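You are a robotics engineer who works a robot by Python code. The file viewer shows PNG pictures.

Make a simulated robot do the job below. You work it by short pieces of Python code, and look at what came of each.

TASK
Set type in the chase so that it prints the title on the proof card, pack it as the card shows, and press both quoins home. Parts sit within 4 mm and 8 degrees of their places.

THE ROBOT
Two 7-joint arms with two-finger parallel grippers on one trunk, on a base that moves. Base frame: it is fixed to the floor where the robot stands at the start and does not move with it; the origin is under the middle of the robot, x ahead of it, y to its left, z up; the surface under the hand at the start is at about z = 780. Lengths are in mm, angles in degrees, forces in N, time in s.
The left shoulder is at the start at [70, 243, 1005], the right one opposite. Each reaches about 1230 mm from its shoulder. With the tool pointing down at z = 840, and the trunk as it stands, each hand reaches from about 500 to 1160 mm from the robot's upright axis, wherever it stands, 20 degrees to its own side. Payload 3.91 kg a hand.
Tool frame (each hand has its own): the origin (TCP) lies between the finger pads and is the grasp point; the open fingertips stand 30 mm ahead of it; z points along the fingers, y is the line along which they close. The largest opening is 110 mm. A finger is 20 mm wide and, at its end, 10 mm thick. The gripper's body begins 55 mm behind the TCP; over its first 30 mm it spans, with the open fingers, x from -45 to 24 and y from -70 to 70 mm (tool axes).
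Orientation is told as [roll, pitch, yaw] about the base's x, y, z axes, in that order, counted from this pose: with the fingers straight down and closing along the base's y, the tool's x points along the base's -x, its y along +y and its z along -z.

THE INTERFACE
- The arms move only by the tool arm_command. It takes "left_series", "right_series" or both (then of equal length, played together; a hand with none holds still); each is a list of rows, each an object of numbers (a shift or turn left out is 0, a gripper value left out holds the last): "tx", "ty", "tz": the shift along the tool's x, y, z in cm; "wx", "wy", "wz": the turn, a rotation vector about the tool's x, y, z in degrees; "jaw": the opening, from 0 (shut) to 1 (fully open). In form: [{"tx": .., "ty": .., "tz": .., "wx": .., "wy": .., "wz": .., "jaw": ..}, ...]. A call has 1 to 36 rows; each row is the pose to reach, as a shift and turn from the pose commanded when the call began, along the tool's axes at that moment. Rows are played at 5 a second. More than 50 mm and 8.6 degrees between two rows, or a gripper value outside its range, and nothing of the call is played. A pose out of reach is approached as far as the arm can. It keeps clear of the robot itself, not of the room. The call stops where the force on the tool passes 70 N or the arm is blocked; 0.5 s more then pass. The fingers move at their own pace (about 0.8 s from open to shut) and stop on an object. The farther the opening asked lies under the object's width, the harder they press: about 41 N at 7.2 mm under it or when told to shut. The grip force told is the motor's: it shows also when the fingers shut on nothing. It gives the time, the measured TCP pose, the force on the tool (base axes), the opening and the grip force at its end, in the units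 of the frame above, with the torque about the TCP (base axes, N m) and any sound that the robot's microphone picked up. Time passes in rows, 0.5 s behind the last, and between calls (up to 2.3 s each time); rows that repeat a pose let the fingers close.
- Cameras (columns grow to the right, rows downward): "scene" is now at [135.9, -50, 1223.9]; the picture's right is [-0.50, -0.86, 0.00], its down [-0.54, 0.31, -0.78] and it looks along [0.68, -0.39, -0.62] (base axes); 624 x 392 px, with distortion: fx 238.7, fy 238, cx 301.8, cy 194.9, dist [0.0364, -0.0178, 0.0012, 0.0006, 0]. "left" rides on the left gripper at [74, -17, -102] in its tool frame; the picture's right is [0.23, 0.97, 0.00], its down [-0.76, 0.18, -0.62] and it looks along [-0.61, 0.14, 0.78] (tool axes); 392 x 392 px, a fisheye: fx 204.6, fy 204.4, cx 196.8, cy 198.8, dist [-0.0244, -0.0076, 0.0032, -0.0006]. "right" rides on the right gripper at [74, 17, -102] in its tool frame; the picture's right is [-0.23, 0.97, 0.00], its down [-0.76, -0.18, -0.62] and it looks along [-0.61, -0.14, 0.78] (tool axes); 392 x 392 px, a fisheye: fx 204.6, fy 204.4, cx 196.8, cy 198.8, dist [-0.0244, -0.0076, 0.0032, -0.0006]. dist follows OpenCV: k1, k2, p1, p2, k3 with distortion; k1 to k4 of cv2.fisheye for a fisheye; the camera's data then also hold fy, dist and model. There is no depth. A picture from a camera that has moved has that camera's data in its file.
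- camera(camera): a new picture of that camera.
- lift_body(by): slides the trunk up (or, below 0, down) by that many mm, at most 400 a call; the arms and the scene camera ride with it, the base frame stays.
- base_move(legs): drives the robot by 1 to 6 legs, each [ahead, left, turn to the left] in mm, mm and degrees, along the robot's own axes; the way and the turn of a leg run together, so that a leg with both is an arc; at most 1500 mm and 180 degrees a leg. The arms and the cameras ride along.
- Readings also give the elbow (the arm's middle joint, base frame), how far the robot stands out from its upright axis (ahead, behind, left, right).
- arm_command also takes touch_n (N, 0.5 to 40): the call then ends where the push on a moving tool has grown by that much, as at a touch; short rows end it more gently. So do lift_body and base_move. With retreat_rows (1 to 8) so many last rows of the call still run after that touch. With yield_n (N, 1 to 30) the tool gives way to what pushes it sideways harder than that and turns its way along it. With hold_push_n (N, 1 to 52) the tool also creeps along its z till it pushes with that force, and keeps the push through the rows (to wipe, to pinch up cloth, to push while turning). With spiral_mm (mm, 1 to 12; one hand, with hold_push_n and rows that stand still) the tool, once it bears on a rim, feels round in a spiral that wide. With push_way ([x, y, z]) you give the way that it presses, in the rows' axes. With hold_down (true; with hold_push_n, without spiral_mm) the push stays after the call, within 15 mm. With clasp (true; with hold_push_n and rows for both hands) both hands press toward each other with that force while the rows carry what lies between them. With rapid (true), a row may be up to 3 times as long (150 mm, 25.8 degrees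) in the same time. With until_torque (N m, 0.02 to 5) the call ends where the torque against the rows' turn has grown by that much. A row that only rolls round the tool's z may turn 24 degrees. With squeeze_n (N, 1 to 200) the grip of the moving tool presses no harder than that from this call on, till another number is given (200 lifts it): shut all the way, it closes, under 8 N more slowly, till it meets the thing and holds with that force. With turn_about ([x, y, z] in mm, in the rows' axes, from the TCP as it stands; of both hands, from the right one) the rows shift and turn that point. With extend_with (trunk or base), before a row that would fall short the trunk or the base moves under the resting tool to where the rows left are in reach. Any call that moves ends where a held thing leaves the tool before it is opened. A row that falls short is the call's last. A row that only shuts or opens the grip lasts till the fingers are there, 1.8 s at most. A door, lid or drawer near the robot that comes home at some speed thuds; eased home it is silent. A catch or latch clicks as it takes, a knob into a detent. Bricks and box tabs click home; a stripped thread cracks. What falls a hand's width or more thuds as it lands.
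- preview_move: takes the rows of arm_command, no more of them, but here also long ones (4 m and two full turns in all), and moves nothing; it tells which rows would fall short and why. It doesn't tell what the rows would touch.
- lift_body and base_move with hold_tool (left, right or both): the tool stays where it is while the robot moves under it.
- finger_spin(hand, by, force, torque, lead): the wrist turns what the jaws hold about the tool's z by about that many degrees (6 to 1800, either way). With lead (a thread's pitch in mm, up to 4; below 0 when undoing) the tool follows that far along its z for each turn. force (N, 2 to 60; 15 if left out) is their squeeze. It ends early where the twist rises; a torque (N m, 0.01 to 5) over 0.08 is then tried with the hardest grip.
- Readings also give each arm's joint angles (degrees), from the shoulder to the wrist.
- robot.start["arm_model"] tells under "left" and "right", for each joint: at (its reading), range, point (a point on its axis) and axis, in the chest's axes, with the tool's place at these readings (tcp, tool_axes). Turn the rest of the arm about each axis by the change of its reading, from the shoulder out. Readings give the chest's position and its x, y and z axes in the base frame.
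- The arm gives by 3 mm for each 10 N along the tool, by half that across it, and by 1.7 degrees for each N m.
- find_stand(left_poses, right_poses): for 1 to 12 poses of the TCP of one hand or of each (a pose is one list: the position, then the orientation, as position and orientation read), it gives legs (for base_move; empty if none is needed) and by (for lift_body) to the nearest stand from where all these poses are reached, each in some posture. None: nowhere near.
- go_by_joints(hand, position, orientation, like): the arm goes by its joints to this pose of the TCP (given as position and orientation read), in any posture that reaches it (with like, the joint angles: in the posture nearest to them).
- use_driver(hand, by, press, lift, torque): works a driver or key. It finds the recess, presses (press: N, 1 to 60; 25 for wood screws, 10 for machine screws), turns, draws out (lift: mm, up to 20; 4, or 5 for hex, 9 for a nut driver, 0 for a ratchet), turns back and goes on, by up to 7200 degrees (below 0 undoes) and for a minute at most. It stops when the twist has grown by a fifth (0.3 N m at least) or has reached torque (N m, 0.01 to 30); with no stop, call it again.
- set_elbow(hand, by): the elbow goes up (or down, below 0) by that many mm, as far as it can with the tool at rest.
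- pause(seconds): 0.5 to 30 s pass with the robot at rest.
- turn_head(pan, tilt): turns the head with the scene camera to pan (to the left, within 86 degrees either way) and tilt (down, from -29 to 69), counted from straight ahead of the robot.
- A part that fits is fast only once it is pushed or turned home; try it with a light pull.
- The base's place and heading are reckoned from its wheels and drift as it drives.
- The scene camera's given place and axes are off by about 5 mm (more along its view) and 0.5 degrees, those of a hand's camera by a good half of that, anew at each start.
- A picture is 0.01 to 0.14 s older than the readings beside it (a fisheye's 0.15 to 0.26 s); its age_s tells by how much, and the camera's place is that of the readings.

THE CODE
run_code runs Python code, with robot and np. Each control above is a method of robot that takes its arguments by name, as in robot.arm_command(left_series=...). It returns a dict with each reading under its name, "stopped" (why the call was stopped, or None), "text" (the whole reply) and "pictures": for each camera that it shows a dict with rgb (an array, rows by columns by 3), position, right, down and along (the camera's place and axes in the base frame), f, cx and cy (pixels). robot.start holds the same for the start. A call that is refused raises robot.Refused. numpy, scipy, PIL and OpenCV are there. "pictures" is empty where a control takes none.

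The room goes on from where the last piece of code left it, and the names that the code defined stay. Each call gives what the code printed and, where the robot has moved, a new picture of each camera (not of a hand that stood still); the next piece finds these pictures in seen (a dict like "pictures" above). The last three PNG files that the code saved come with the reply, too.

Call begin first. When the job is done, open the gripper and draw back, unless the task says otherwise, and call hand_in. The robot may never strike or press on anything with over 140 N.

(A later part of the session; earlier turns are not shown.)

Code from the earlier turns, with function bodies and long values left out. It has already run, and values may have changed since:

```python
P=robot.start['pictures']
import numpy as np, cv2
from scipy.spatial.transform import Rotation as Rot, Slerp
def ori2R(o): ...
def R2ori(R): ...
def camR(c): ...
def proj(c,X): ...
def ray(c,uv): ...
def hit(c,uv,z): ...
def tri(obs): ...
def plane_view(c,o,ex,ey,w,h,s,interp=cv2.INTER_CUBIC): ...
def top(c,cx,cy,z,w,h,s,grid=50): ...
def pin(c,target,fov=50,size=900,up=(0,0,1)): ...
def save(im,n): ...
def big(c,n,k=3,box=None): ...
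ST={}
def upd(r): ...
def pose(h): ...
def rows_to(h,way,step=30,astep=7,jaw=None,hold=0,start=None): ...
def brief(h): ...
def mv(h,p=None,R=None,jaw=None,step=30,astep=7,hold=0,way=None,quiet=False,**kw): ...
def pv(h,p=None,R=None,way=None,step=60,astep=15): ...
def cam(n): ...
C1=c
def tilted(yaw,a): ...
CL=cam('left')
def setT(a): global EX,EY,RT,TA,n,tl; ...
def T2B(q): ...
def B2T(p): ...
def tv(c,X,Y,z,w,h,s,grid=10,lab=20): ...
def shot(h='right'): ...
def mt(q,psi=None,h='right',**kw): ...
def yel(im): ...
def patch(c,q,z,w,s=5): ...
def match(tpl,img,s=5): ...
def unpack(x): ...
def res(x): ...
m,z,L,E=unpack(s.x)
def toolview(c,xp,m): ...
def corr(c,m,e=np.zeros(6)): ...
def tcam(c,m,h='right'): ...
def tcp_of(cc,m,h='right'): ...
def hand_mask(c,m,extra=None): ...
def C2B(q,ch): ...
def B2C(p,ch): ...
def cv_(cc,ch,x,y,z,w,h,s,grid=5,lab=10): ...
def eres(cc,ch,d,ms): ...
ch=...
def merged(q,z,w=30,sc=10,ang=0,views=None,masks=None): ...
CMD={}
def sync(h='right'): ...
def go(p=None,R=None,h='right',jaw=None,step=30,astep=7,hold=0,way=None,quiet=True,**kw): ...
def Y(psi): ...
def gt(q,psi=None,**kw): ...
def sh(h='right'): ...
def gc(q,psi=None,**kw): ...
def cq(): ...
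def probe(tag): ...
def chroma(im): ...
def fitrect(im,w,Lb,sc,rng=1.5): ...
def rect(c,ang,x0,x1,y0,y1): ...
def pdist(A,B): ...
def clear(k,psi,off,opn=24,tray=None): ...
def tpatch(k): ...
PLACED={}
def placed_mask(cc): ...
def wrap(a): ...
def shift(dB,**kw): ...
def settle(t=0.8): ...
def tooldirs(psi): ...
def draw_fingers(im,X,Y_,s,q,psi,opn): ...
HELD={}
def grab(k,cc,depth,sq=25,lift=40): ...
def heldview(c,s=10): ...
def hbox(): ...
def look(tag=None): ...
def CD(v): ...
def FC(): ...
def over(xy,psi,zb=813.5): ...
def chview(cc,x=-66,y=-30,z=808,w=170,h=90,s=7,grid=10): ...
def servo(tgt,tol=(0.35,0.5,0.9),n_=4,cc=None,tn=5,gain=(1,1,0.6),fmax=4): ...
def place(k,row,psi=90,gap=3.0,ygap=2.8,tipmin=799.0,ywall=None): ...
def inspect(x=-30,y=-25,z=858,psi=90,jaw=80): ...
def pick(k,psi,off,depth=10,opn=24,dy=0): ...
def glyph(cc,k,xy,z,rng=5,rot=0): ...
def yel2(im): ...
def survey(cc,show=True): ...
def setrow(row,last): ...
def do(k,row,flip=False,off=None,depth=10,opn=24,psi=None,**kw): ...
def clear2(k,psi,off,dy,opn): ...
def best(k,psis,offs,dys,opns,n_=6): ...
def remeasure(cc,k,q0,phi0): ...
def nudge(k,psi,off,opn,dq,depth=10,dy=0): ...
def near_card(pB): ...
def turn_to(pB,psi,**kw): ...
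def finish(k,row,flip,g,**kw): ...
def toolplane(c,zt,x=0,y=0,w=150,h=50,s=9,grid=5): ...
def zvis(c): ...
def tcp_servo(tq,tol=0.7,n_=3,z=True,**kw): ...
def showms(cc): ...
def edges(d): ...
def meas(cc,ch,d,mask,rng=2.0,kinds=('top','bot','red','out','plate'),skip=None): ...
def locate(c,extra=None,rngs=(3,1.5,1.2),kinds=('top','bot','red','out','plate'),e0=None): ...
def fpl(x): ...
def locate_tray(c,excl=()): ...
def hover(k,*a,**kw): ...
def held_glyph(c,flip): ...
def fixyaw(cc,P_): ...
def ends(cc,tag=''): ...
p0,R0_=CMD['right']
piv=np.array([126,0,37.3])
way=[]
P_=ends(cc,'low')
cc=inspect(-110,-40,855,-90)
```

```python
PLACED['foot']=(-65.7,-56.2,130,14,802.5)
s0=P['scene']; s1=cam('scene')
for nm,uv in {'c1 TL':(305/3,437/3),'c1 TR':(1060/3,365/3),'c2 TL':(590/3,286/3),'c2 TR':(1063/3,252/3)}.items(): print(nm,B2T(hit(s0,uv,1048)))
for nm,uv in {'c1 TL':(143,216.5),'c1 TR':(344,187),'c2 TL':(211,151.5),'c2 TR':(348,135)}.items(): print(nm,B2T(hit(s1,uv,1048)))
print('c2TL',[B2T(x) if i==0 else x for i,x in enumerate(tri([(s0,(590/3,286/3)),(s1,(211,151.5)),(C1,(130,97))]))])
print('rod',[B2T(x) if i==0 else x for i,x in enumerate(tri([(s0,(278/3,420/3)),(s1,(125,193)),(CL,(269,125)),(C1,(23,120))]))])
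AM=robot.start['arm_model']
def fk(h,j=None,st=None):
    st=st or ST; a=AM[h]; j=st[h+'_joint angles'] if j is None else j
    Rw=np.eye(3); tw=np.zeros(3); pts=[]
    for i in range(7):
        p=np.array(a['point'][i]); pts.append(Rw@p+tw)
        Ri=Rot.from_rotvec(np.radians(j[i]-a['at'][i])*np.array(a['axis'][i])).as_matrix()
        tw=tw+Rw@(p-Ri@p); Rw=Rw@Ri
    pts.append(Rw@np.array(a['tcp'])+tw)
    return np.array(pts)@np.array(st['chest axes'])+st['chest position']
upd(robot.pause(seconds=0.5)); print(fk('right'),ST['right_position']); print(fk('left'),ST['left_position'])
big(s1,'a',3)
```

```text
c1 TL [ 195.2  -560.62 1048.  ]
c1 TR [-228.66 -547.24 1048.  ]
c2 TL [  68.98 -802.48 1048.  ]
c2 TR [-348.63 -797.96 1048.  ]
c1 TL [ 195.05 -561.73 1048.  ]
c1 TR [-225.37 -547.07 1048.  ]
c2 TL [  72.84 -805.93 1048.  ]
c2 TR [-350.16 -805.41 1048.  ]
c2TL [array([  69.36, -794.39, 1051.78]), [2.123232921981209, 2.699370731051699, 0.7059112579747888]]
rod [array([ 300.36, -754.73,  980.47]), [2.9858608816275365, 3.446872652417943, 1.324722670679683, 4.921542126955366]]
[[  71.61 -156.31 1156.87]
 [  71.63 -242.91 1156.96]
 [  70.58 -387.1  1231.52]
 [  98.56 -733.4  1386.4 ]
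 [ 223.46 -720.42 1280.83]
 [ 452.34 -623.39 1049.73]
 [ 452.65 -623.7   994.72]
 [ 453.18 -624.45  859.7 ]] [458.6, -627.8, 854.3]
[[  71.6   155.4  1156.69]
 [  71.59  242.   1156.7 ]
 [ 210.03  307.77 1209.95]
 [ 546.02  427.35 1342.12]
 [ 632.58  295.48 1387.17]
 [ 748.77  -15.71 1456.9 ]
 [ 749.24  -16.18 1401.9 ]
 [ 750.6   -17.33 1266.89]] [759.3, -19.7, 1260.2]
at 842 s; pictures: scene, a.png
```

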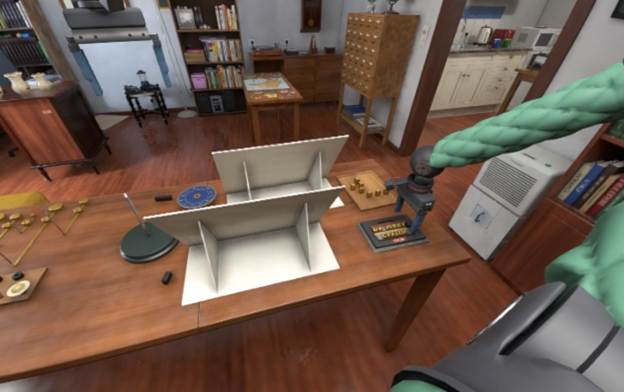

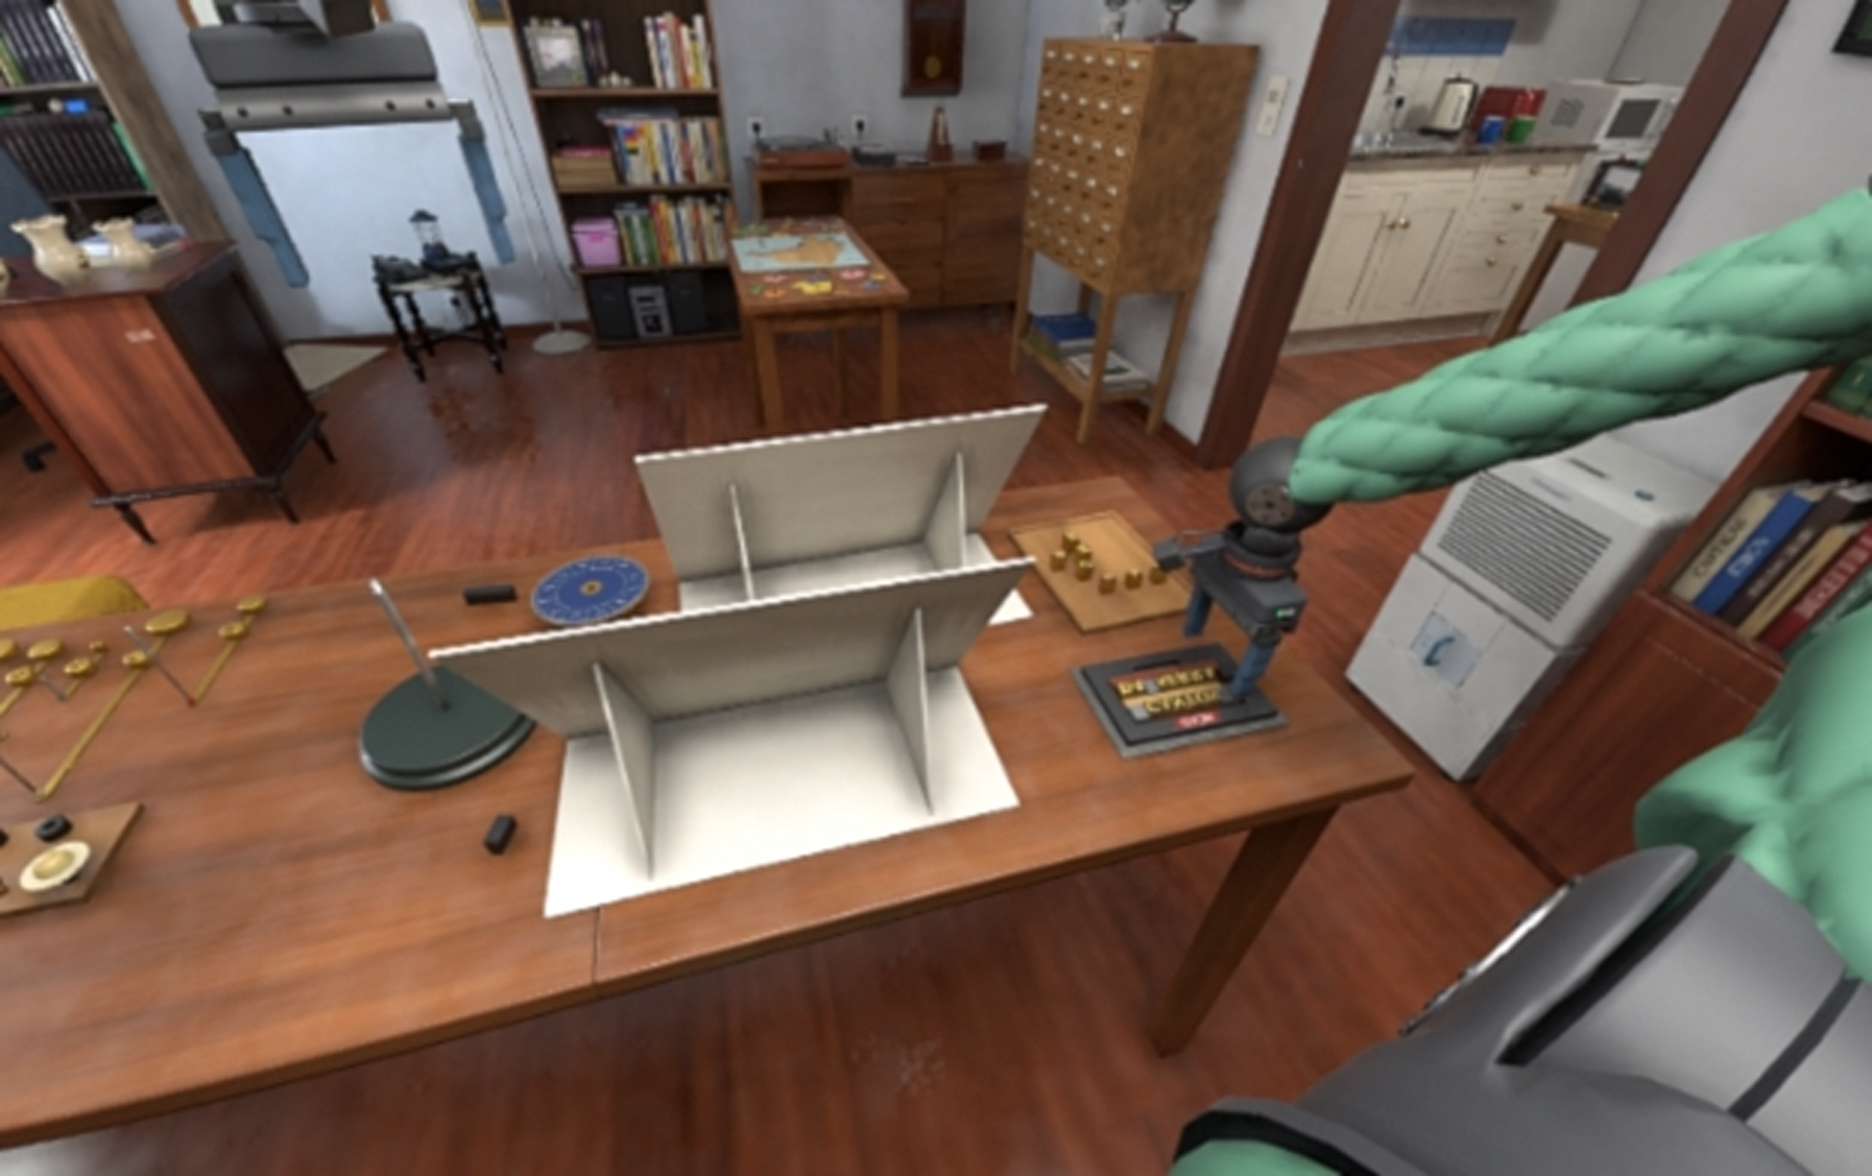

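```python
h14=r'''
def cardpts(tl_,tr_,bl_,br_):
    a=np.linspace(0,1,60)[:,None,None]; b=np.linspace(0,1,45)[None,:,None]
    tl_,tr_,bl_,br_=[np.array(x,float) for x in(tl_,tr_,bl_,br_)]
    return T2B(((tl_*(1-a)+tr_*a)*b+(bl_*(1-a)+br_*a)*(1-b)).reshape(-1,3))
OBS={'card1':cardpts((195,-561,1050),(-230,-547,1050),(194,-722,780),(-232,-705,780)),
     'card2':cardpts((70,-798,1052),(-351,-800,1052),(62,-945,780),(-346,-957,780)),
     'rod':T2B(np.linspace([303,-762,800],[300,-755,985],40))}
def segd(P_,a,b):
    t=np.clip((P_-a)@(b-a)/((b-a)@(b-a)),0,1); return np.linalg.norm(P_-a-t[:,None]*(b-a),axis=1).min()
def boxd(P_,p,R,lo,hi):
    q=(P_-p)@R; return np.linalg.norm(np.maximum(0,np.maximum(np.array(lo)-q,q-np.array(hi))),axis=1).min()
def handclear(h,p,R,w=60):
    sy=1 if h=='right' else -1; out={}
    for k,P_ in OBS.items():
        out[k]=dict(body=boxd(P_,p,R,(-45,-70,-110),(24,70,-55)),cam=boxd(P_,p,R,(24,17*sy-30,-150),(105,17*sy+30,-75)),fing=boxd(P_,p,R,(-11,-w/2-12,-55),(11,w/2+12,30)),wrist=segd(P_,p-110*R[:,2],p-190*R[:,2])-52)
    return {k:{a:round(float(b)) for a,b in v.items()} for k,v in out.items() if min(v.values())<60}
def armclear(h):
    J=fk(h); J[5]+=np.array(ST[h+'_position'])-J[7]
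    return {k:(round(float(segd(P_,J[1],J[3]))),round(float(segd(P_,J[3],J[5])))) for k,P_ in OBS.items()}
'''
open('h14.py','w').write(h14); exec(h14)
shift([0,0,40])
upd(robot.lift_body(by=290)); sync('right'); sync('left'); brief('right'); brief('left'); print(ST['chest position'],ST['trunk travel left (down, up)'])
turn_to(T2B([-480,-640,1180]),40,jaw=60,astep=8); brief('right')
for q,psi in [([-81,-1000,1150],40),([-81,-1000,900],40),([-81,-991,818],40)]:
    pv('right',way=[(T2B([-81,-1000,1150]),Y(psi)),(T2B(q),Y(psi))])
```

```text
t=847.2 right p=[461.3, -626.1, 1182.6] o=[-0.1, 0.0, -106.0] F=[-0.3, 0.0, -1.3] M=[-0.01, -0.04, 0.01] w=80.3 gf=0.0 el=[81.8, -719.7, 1708.7] j=[4.2, 120.7, -36.1, 126.0, 101.1, -48.5, 126.6] stop=None
   >> stops so far: 1, the hardest at 119 N
t=847.2 left p=[759.3, -21.7, 1549.6] o=[-0.2, 0.0, 0.0] F=[-0.6, -1.6, -0.2] M=[0.03, -0.02, -0.02] w=110.2 gf=0.1 el=[544.6, 429.2, 1628.7] j=[111.1, 24.1, -85.9, 90.9, -70.5, 101.4, -110.4] stop=None
   >> stops so far: 1, the hardest at 119 N
[11.3, -5.1, 1444.0] [-892.0, 48.0]
t=851.1 right p=[496.5, -627.4, 1183.2] o=[0.0, -0.2, 25.7] F=[-0.5, -0.4, -0.4] M=[0.01, 0.0, -0.02] w=60.2 gf=0.0 el=[73.5, -752.4, 1627.9] j=[9.2, 111.6, -33.4, 122.5, 96.7, -58.7, -3.0] stop=None
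   >> right joints allow a turn about the tool's z of: [210.0, -170.0] | stops so far: 1, the hardest at 119 N
every row is in reach
every row is in reach
every row is in reach
at 851 s; pictures: scene, right, left
```

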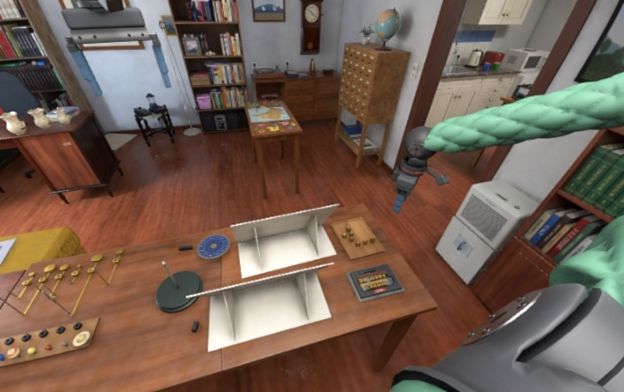

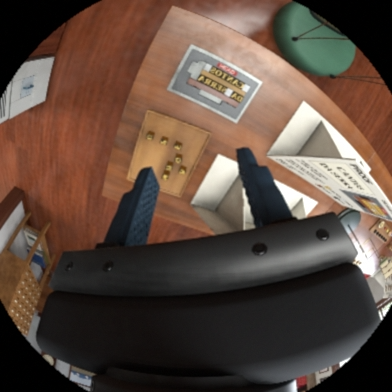

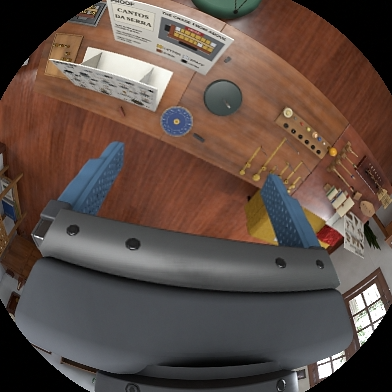

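```python
def mon(h='right',w=60):
    p_,R_=pose(h); print(B2T(p_),'elbow',B2T(ST[h+'_elbow']),'arm',armclear(h),'hand',handclear(h,p_,R_,w),'F',ST[h+'_force'])
gt([-81,-1010,1150],40,step=30); mon()
for z_ in (1060,980,920):
    gt([-81,-1010,z_],40,step=15,hold=1); mon()
    if min(v[1] for v in armclear('right').values())<120: break
c=sh(); Q1=corr(c,m); save(tv(Q1,-81,-985,796,160,130,7,grid=10),'a')
```

```text
[  -79.24 -1008.54  1150.8 ] elbow [-376.75 -606.66 1245.3 ] arm {'card1': (251, 253), 'card2': (270, 232), 'rod': (737, 576)} hand {} F [1.5, 0.3, -0.7]
[  -81.73 -1011.67  1061.9 ] elbow [-372.62 -596.69 1212.2 ] arm {'card1': (221, 220), 'card2': (257, 179), 'rod': (725, 530)} hand {} F [-0.7, 0.0, -0.7]
[  -81.94 -1009.66   981.8 ] elbow [-364.05 -580.41 1187.7 ] arm {'card1': (191, 186), 'card2': (250, 126), 'rod': (709, 494)} hand {} F [-0.7, 1.0, 0.1]
[  -80.29 -1010.05   921.3 ] elbow [-345.87 -577.22 1170.6 ] arm {'card1': (167, 162), 'card2': (246, 86), 'rod': (691, 473)} hand {} F [-0.8, -0.7, 0.0]
at 861 s; pictures: scene, right, a.png
```

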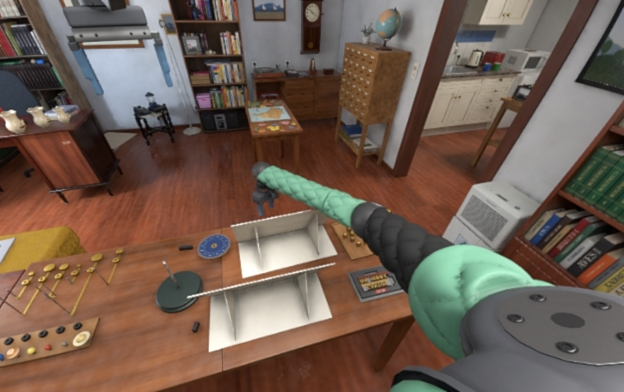

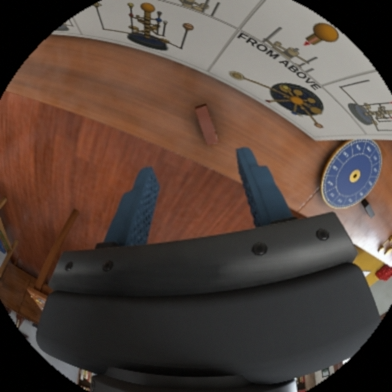

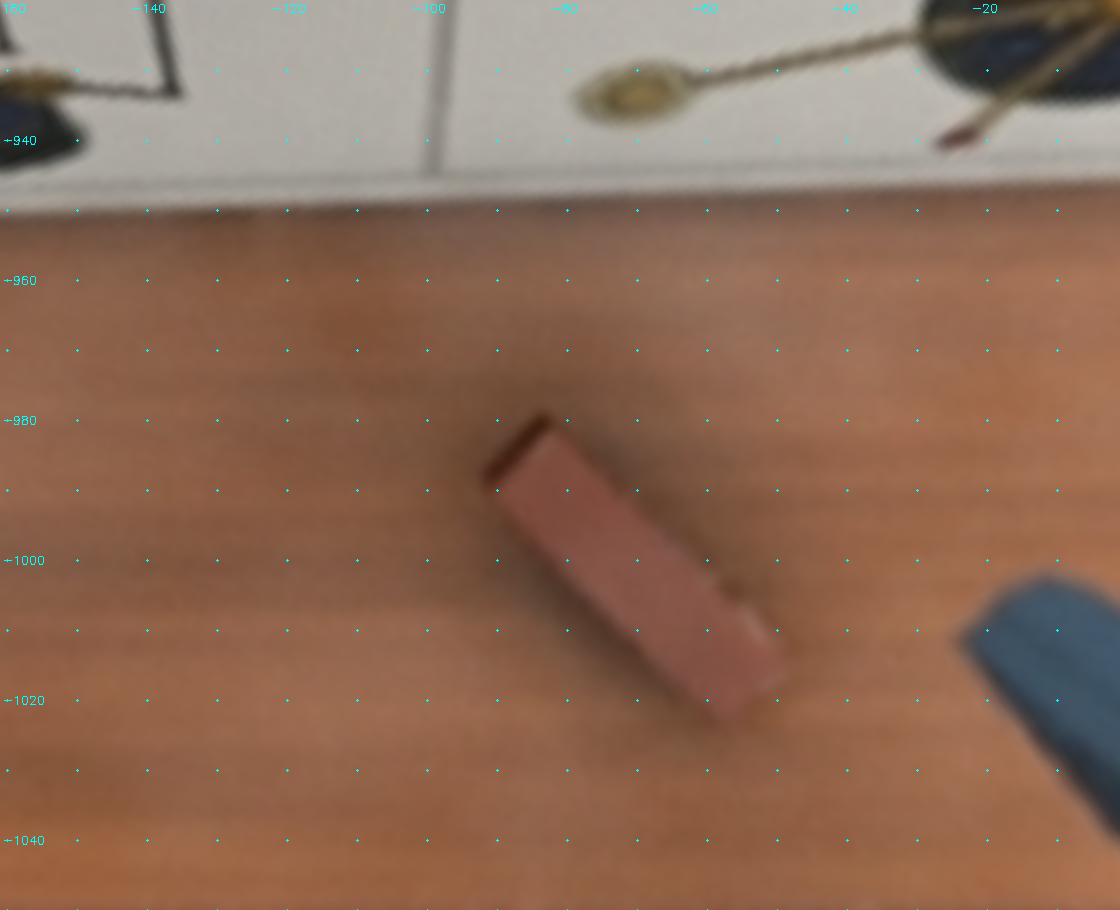

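```python
r=upd(robot.set_elbow(hand='right',by=400)); brief('right'); mon()
print(handclear('right',T2B([-69.5,-1002,819]),Y(-45),62)); print(handclear('right',T2B([-69.5,-1002,819]),Y(135),62))
```

```text
t=863.9 right p=[956.9, -331.4, 922.4] o=[0.0, 0.0, 25.4] F=[0.4, -0.5, -0.5] M=[-0.01, 0.01, 0.03] w=60.2 gf=0.1 el=[576.4, -433.2, 1448.6] j=[94.1, 22.9, -146.9, 60.9, 128.2, -46.2, -4.8] stop=None
   >> right hand out of reach, approached as far as the arm can: row 1 | stops so far: 1, the hardest at 119 N
[  -79.49 -1009.54   922.4 ] elbow [-273.92 -666.98 1448.6 ] arm {'card1': (397, 371), 'card2': (414, 191), 'rod': (737, 473)} hand {} F [0.4, -0.5, -0.5]
{'card2': {'body': 33, 'cam': 30, 'fing': 17, 'wrist': 67}}
{'card2': {'body': 21, 'cam': 86, 'fing': 17, 'wrist': 67}}
at 864 s; pictures: scene
```

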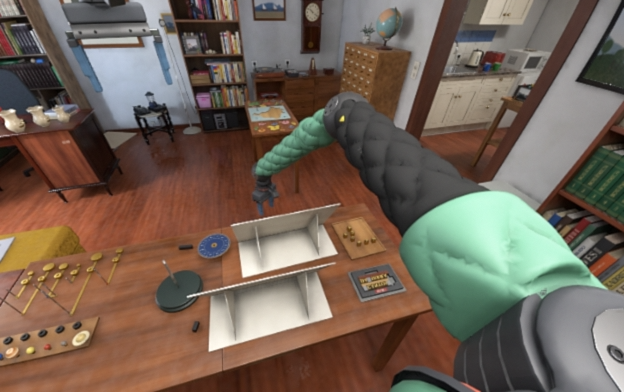

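```python
ex,ey=tooldirs(-45); tq=np.array([-69.5,-1002])-3.5*ex
turn_to(T2B([*tq,920]),-45,jaw=64,astep=7); mon(w=64)
for z_ in (890,865,842):
    if armclear('right')['card2'][1]<130: upd(robot.set_elbow(hand='right',by=200)); mon(w=64)
    if armclear('right')['card2'][1]<120: break
    gt([*tq,z_],-45,step=8,hold=2,touch_n=4); mon(w=64)
c=sh(); zc=(zvis(c)+c['tp'][2])/2; save(toolplane(c,zc-796,w=70,h=80,s=10),'a')
```

```text
[  -71.43 -1002.79   923.2 ] elbow [-335.63 -656.19 1385.3 ] arm {'card1': (355, 335), 'card2': (359, 175), 'rod': (753, 463)} hand {} F [-0.3, -0.1, -0.5]
[  -70.5  -1002.03   891.8 ] elbow [-327.13 -652.74 1361.9 ] arm {'card1': (335, 315), 'card2': (339, 152), 'rod': (735, 454)} hand {'card2': {'body': 69, 'cam': 65, 'fing': 51, 'wrist': 102}} F [0.2, 0.5, -0.5]
[  -70.79 -1001.69   867.7 ] elbow [-320.1  -649.56 1346.5 ] arm {'card1': (320, 301), 'card2': (324, 135), 'rod': (717, 450)} hand {'card2': {'body': 57, 'cam': 53, 'fing': 40, 'wrist': 90}} F [0.2, -0.3, -0.2]
[  -71.43 -1001.23   842.7 ] elbow [-310.38 -646.82 1325.9 ] arm {'card1': (301, 284), 'card2': (308, 117), 'rod': (701, 447)} hand {'card2': {'body': 44, 'cam': 41, 'fing': 27, 'wrist': 78}} F [-0.7, 0.2, -0.6]
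at 881 s; pictures: scene, right, a.png
```

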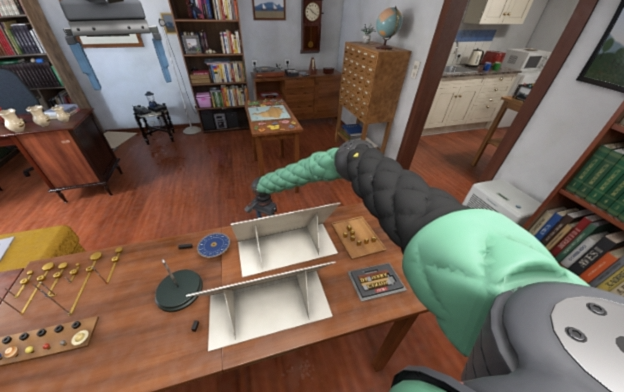

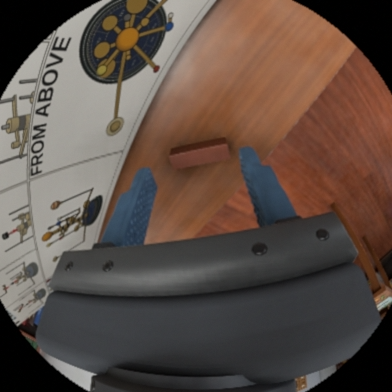

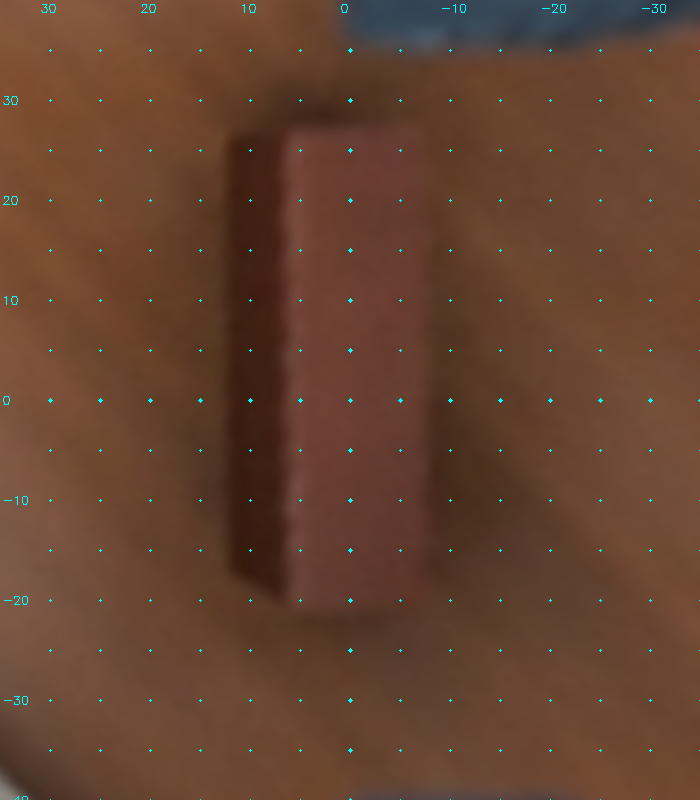

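```python
upd(robot.set_elbow(hand='right',by=60)); mon(w=64)
Rc_=CMD['right'][1]
r=shift(Rc_@np.array([-4.2,3.2,0])+[0,0,826-zc],step=4,hold=2,touch_n=4); mon(w=64)
c=sh(); zc=(zvis(c)+c['tp'][2])/2; print(zc)
r=shift([0,0,820.3-zc],step=2,hold=2,touch_n=4); mon(w=64)
go(jaw=0,hold=7,squeeze_n=30,quiet=False); c2=sh(); zg=(zvis(c2)+c2['tp'][2])/2; print(zg)
shift(T2B([0,-3,15]),step=4); shift(T2B([0,-8,45]),step=10,hold=1); mon(w=48); c3=sh()
save(np.hstack([toolplane(c_,zg-796,w=70,h=80,s=10) for c_ in (c2,c3)]),'a')
```

```text
[  -71.14 -1001.16   842.9 ] elbow [-250.62 -668.36 1383.7 ] arm {'card1': (344, 319), 'card2': (352, 134), 'rod': (680, 447)} hand {'card2': {'body': 44, 'cam': 41, 'fing': 27, 'wrist': 78}} F [0.6, 0.3, -0.3]
[  -72.67 -1008.38   826.8 ] elbow [-262.82 -660.79 1347.1 ] arm {'card1': (314, 297), 'card2': (321, 120), 'rod': (673, 450)} hand {'card2': {'body': 43, 'cam': 40, 'fing': 25, 'wrist': 76}} F [0.1, 0.0, 0.0]
825.7175770534618
[  -71.63 -1008.     820.8 ] elbow [-274.44 -658.23 1331.1 ] arm {'card1': (299, 284), 'card2': (308, 111), 'rod': (672, 449)} hand {'card2': {'body': 40, 'cam': 36, 'fing': 22, 'wrist': 73}} F [1.8, -1.0, -0.1]
t=887.6 right p=[956.9, -323.5, 820.6] o=[0.1, -0.1, -59.8] F=[-1.1, -0.2, 0.2] M=[0.03, 0.03, -0.01] w=47.3 gf=24.8 el=[563.2, -434.4, 1328.8] j=[80.1, 23.7, -131.1, 50.6, 114.4, -49.4, 81.3] stop=None
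   >> right joints allow a turn about the tool's z of: [100.0, -250.0] | stops so far: 1, the hardest at 119 N
820.6185510886357
[  -71.82 -1017.97   882.5 ] elbow [-312.11 -653.27 1350.8 ] arm {'card1': (324, 310), 'card2': (330, 151), 'rod': (716, 462)} hand {} F [0.2, 0.2, 0.3]
at 890 s; pictures: scene, right, a.png
```

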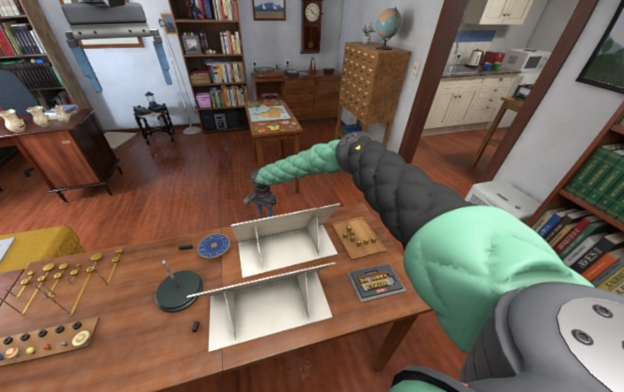

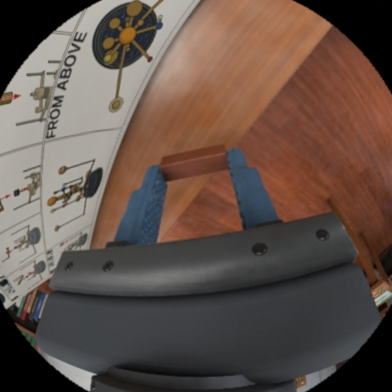

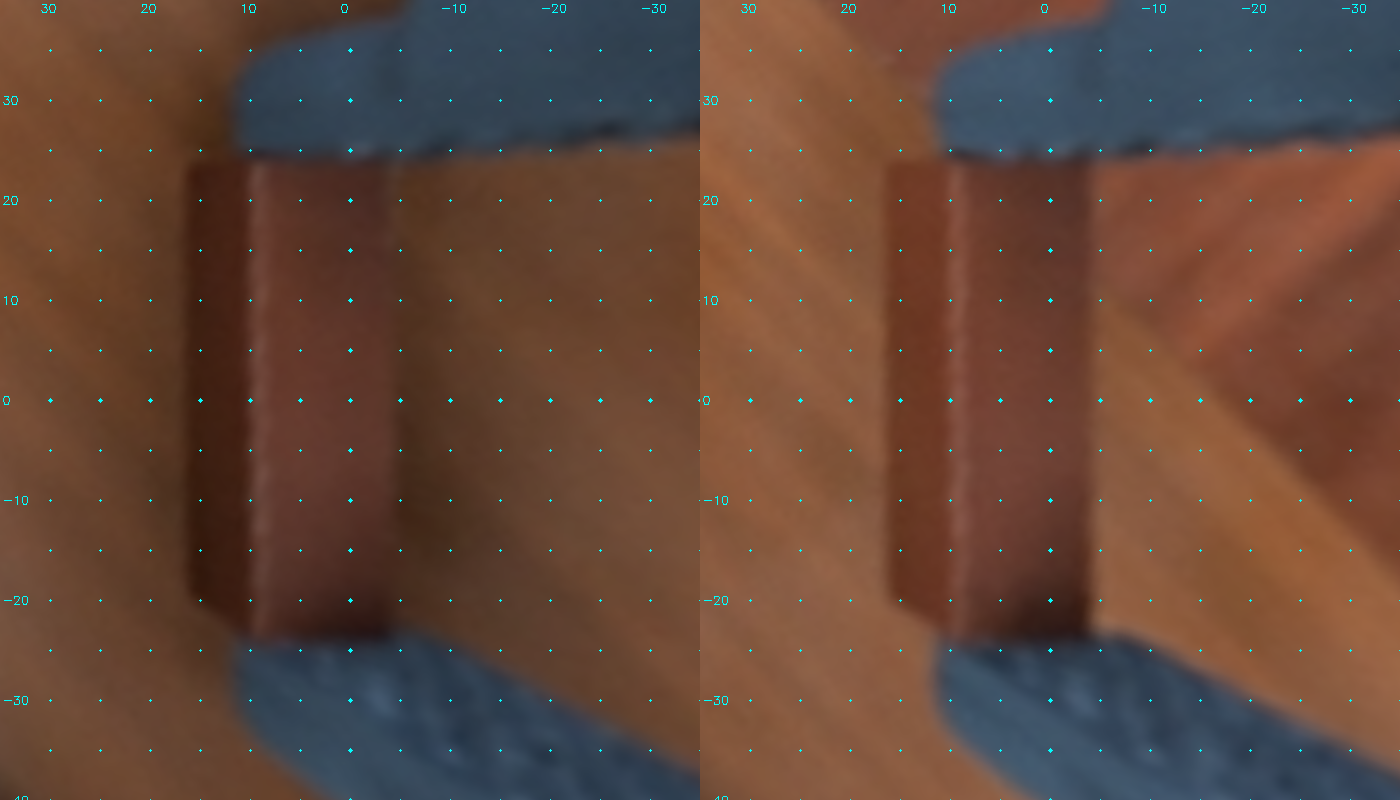

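```python
HELD.update(k='side',x=2.9,top=24.3,H=16,w=14,L=48)
gt([-75,-1020,1160],-45,step=20); mon()
gt([-480,-660,1160],-45,step=30); mon()
turn_to(T2B([-500,-600,900]),-90+ch[2],astep=8,step=25); mon()
xy=np.array([-124.5,-22]); cc=over(xy,-90,zb=814); print(ST['right_elbow'],ST['right_joint angles'])
r=shift(CD(np.r_[xy,800]-cc['pc']),step=2,hold=3,touch_n=2.5); cc=look('low')
save(chview(cc,-110,-30,cc['pc'][2]+16,90,80,10,5),'a')
```

```text
[  -73.79 -1019.93  1164.5 ] elbow [-384.44 -640.59 1518.9 ] arm {'card1': (456, 473), 'card2': (492, 365), 'rod': (850, 587)} hand {} F [0.6, 0.1, -0.3]
[-479.4  -657.27 1160.1 ] elbow [-750.6  -228.27 1409.4 ] arm {'card1': (558, 405), 'card2': (734, 355), 'rod': (928, 866)} hand {} F [-0.5, 0.0, -0.6]
[-504.16 -601.51  901.9 ] elbow [-735.05 -281.99 1412.5 ] arm {'card1': (550, 281), 'card2': (710, 255), 'rod': (928, 825)} hand {} F [0.5, -0.8, -0.1]
  over [-124.53  -22.27  810.92] psi -90.2 e [ 0.95  0.22 -0.94]
[110.4, -780.6, 1406.0] [82.5, 88.6, -130.0, 110.6, 67.9, -46.3, 137.1]
  low tcp [-126.3   -21.    841.89] piece [-123.4   -21.01  801.59] psi -90.2 n 220 med 0.13 sd [0.14 0.1  0.16] e [ 0.85  0.4  -0.57] F [ 0.17 -0.58  0.5 ]
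at 906 s; pictures: scene, right, a.png
```

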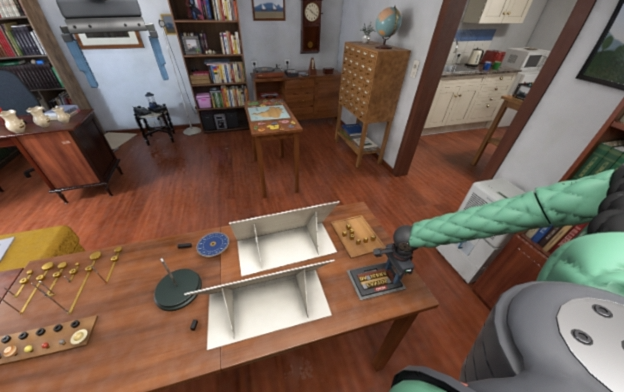

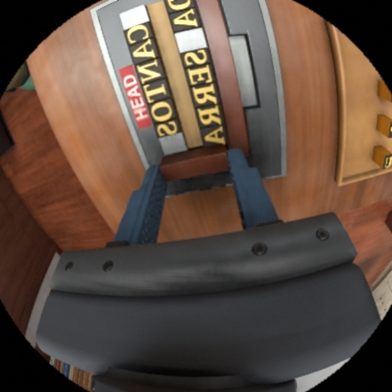

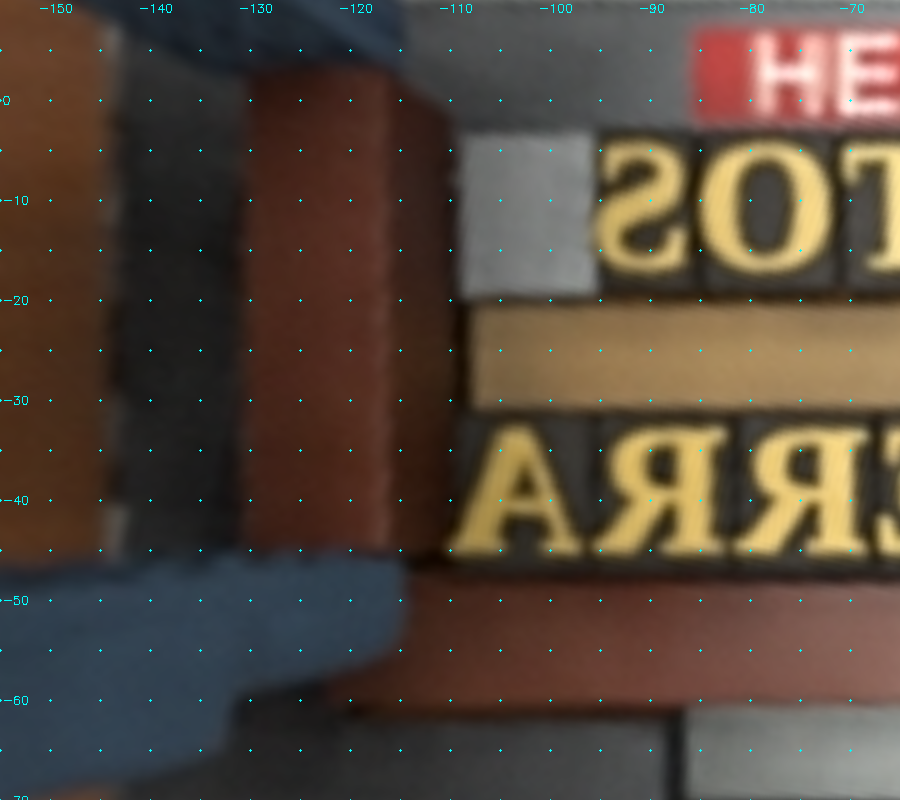

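```python
cc=servo([-122.5,-25.6,799.3],tol=(0.6,0.45,0.8),cc=cc,tn=3,back=True); print(cc['pc'],FC())
r=shift(CD([0,0,794.6-cc['pc'][2]]),step=0.8,hold=3,touch_n=2.5); cc=look('in')
save(chview(cc,-110,-30,cc['pc'][2]+16,90,80,10,5),'a')
```

```text
[-122.26  -25.85  799.51] [-0.19 -0.78 -0.1 ]
  in tcp [-126.17  -25.51  835.26] piece [-123.27  -25.52  794.96] psi -90.2 n 218 med 0.13 sd [0.12 0.09 0.15] e [ 1.52  0.95 -1.69] F [ 0.36 -0.52 -0.3 ]
at 913 s; pictures: scene, right, a.png
```

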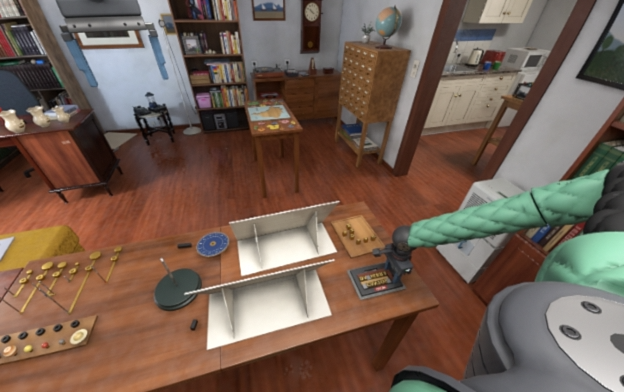

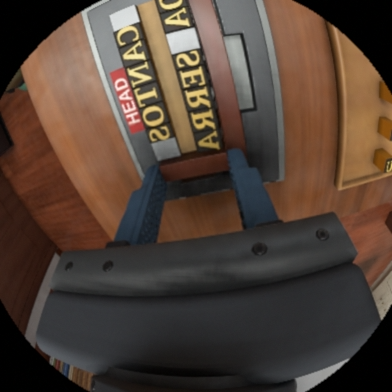

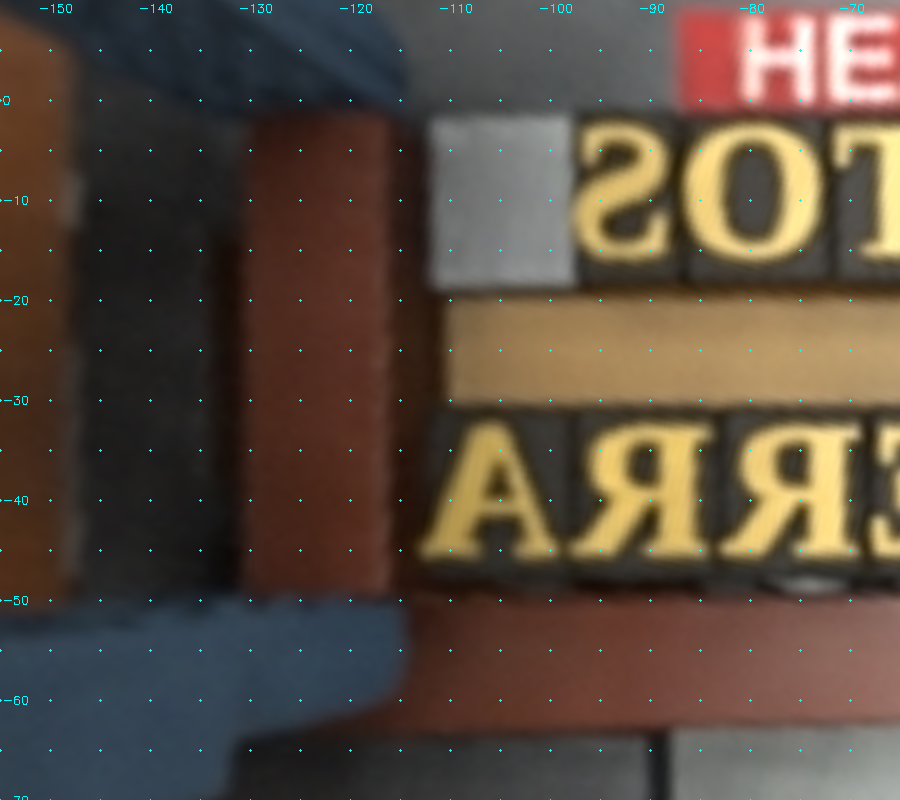

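```python
cc=servo([-121.9,-25.0,793.6],tol=(0.6,0.6,0.6),cc=cc,tn=3,n_=3); print(cc['pc'],FC())
go(jaw=57,hold=4,quiet=False); HELD.clear(); PLACED['side']=(-121.9,-24.8,14,48,802.5)
shift([0,0,22],step=4)
cc=inspect(-150,-30,855,-90); survey(cc); I1=cc
save(chview(cc,-70,-38,802.3,170,95,8.5,10),'a')
```

```text
[-122.46  -25.09  794.07] [0.07 0.12 0.6 ]
t=915.6 right p=[439.7, -636.0, 835.2] o=[0.0, -0.2, -106.0] F=[-0.7, 0.7, 0.5] M=[0.01, 0.03, 0.01] w=57.1 gf=0.1 el=[122.1, -781.8, 1396.0] j=[77.0, 86.9, -126.2, 109.0, 67.7, -44.5, 138.0] stop=None
   >> right joints allow a turn about the tool's z of: [30.0, -310.0] | stops so far: 1, the hardest at 119 N
C(-21.9,-8.9) A1(-35.8,-9.0) N(-50.7,-8.9) T(-65.4,-9.0) O(-79.7,-9.2) S1(-93.2,-8.9) D? A3? S2(-50.0,-39.1) E(-62.3,-39.1) R1(-76.1,-39.1) R2(-91.3,-39.2) A2(-106.4,-39.1)
at 919 s; pictures: scene, right, a.png
```

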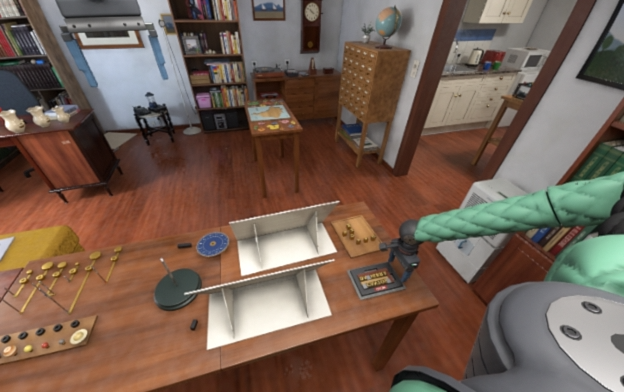

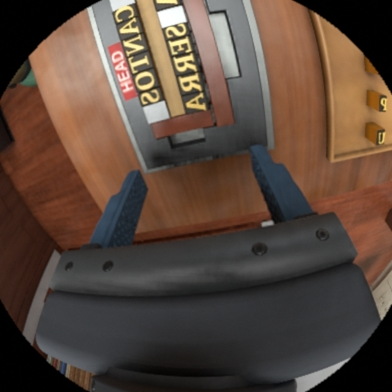

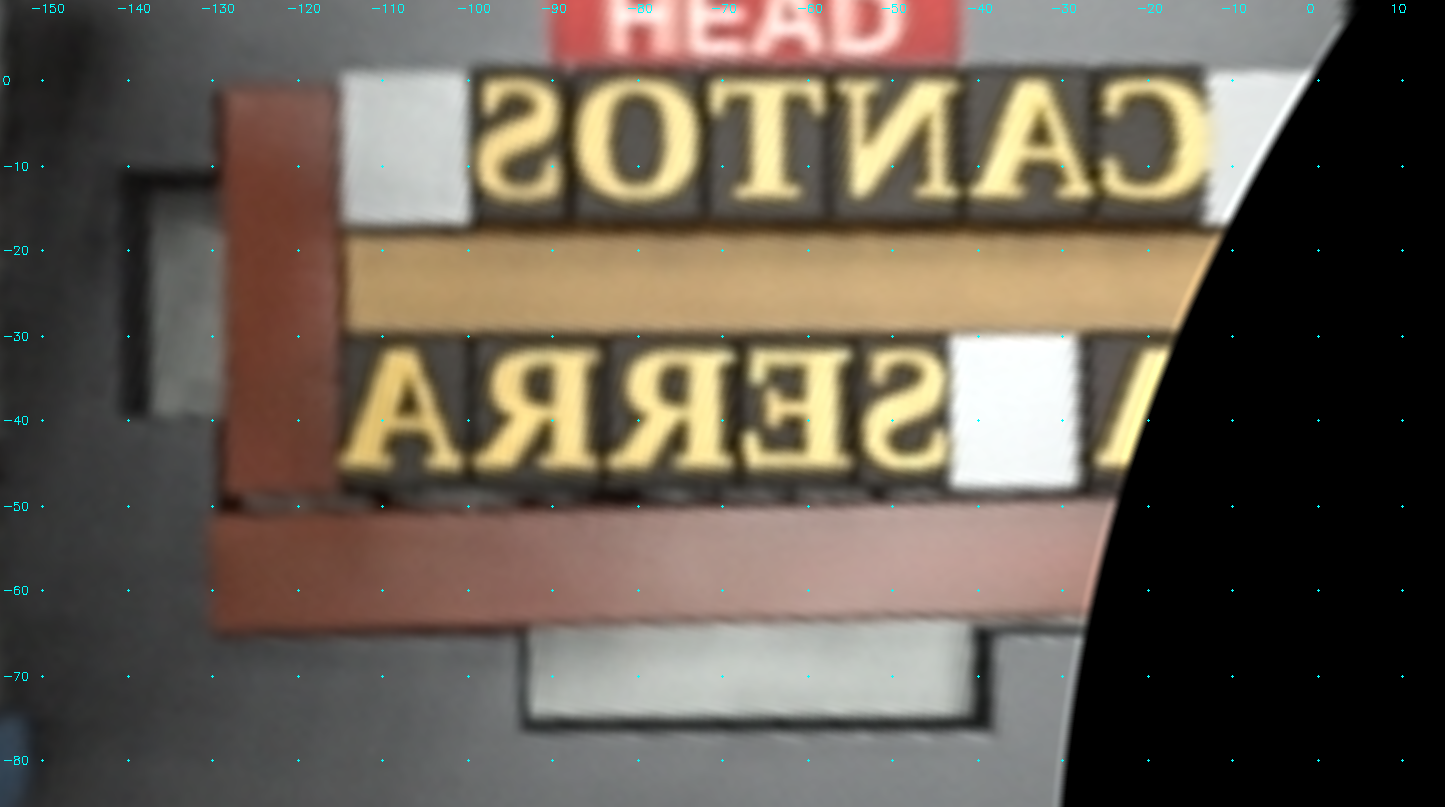

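```python
PLACED['side']=(-122.2,-24.5,14,48,802.5); PLACED['foot']=(-65.5,-57,130,16,802.5)
go(jaw=0,hold=7,squeeze_n=15)
turn_to(C2B([-144,-24,852],ch),-90+ch[2],step=15,hold=1)
cc=tcp_servo([-144,-24,840],step=5,n_=1); cc=tcp_servo([-144,-24,829.2],step=2,tn=3,n_=2); print(cc['q'])
r=shift(CD([9,0,0]),step=0.5,hold=2,touch_n=4); cc=look('pushed side')
shift(CD([-5,0,0]),step=2); shift([0,0,18],step=5)
cc=tcp_servo([-80,-80,845],step=12,n_=1); cc=tcp_servo([-80,-80,829.2],step=3,tn=3,n_=2); print(cc['q'])
r=shift(CD([0,11,0]),step=0.5,hold=2,touch_n=4); cc=look('pushed foot')
shift(CD([0,-5,0]),step=2); shift([0,0,24],step=6)
cc=inspect(-115,-35,858,-90); survey(cc); save(chview(cc,-70,-38,802.3,170,95,8.5,10),'a')
```

```text
[-144.25  -24.34  829.11]
t=933.0 right p=[436.0, -648.2, 830.1] o=[0.0, 0.0, -105.9] F=[-0.3, -1.1, -0.4] M=[-0.02, 0.03, -0.02] w=0.0 gf=4.1 el=[117.4, -783.5, 1395.0] j=[74.2, 87.4, -123.8, 107.9, 68.4, -43.6, 136.1] stop=stopped in row 15 (right hand): the force on the tool changed by as much as was asked; the commanded pose now lies on the row's line, as far along as the tool got
   >> right joints allow a turn about the tool's z of: [30.0, -300.0] | stops so far: 1, the hardest at 119 N | stopped in row 15 (right hand): the force on the tool changed by as much as was asked; the commanded pose now lies on the row's line, as far along as the tool got
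  pushed side tcp [-138.31  -24.49  829.18] piece None psi -90.0 n 207 med 0.13 sd [0.13 0.08 0.13] e [ 2.71  0.71 -0.23] F [-1.14 -0.01 -0.4 ]
[-80.2  -78.47 829.52]
  pushed foot tcp [-79.03 -67.25 829.91] piece None psi -90.1 n 185 med 0.15 sd [0.1  0.13 0.21] e [ 0.77 -0.69 -0.82] F [-0.32 -0.71 -0.2 ]
C(-21.8,-8.9) A1(-35.8,-9.0) N(-50.7,-8.9) T(-65.4,-8.9) O(-79.7,-9.1) S1(-93.3,-8.9) D(-7.5,-39.1) A3(-21.9,-39.0) S2(-50.0,-39.2) E(-62.3,-39.1) R1(-76.1,-39.1) R2(-91.4,-39.2) A2(-106.5,-39.1)
at 949 s; pictures: scene, right, a.png
```

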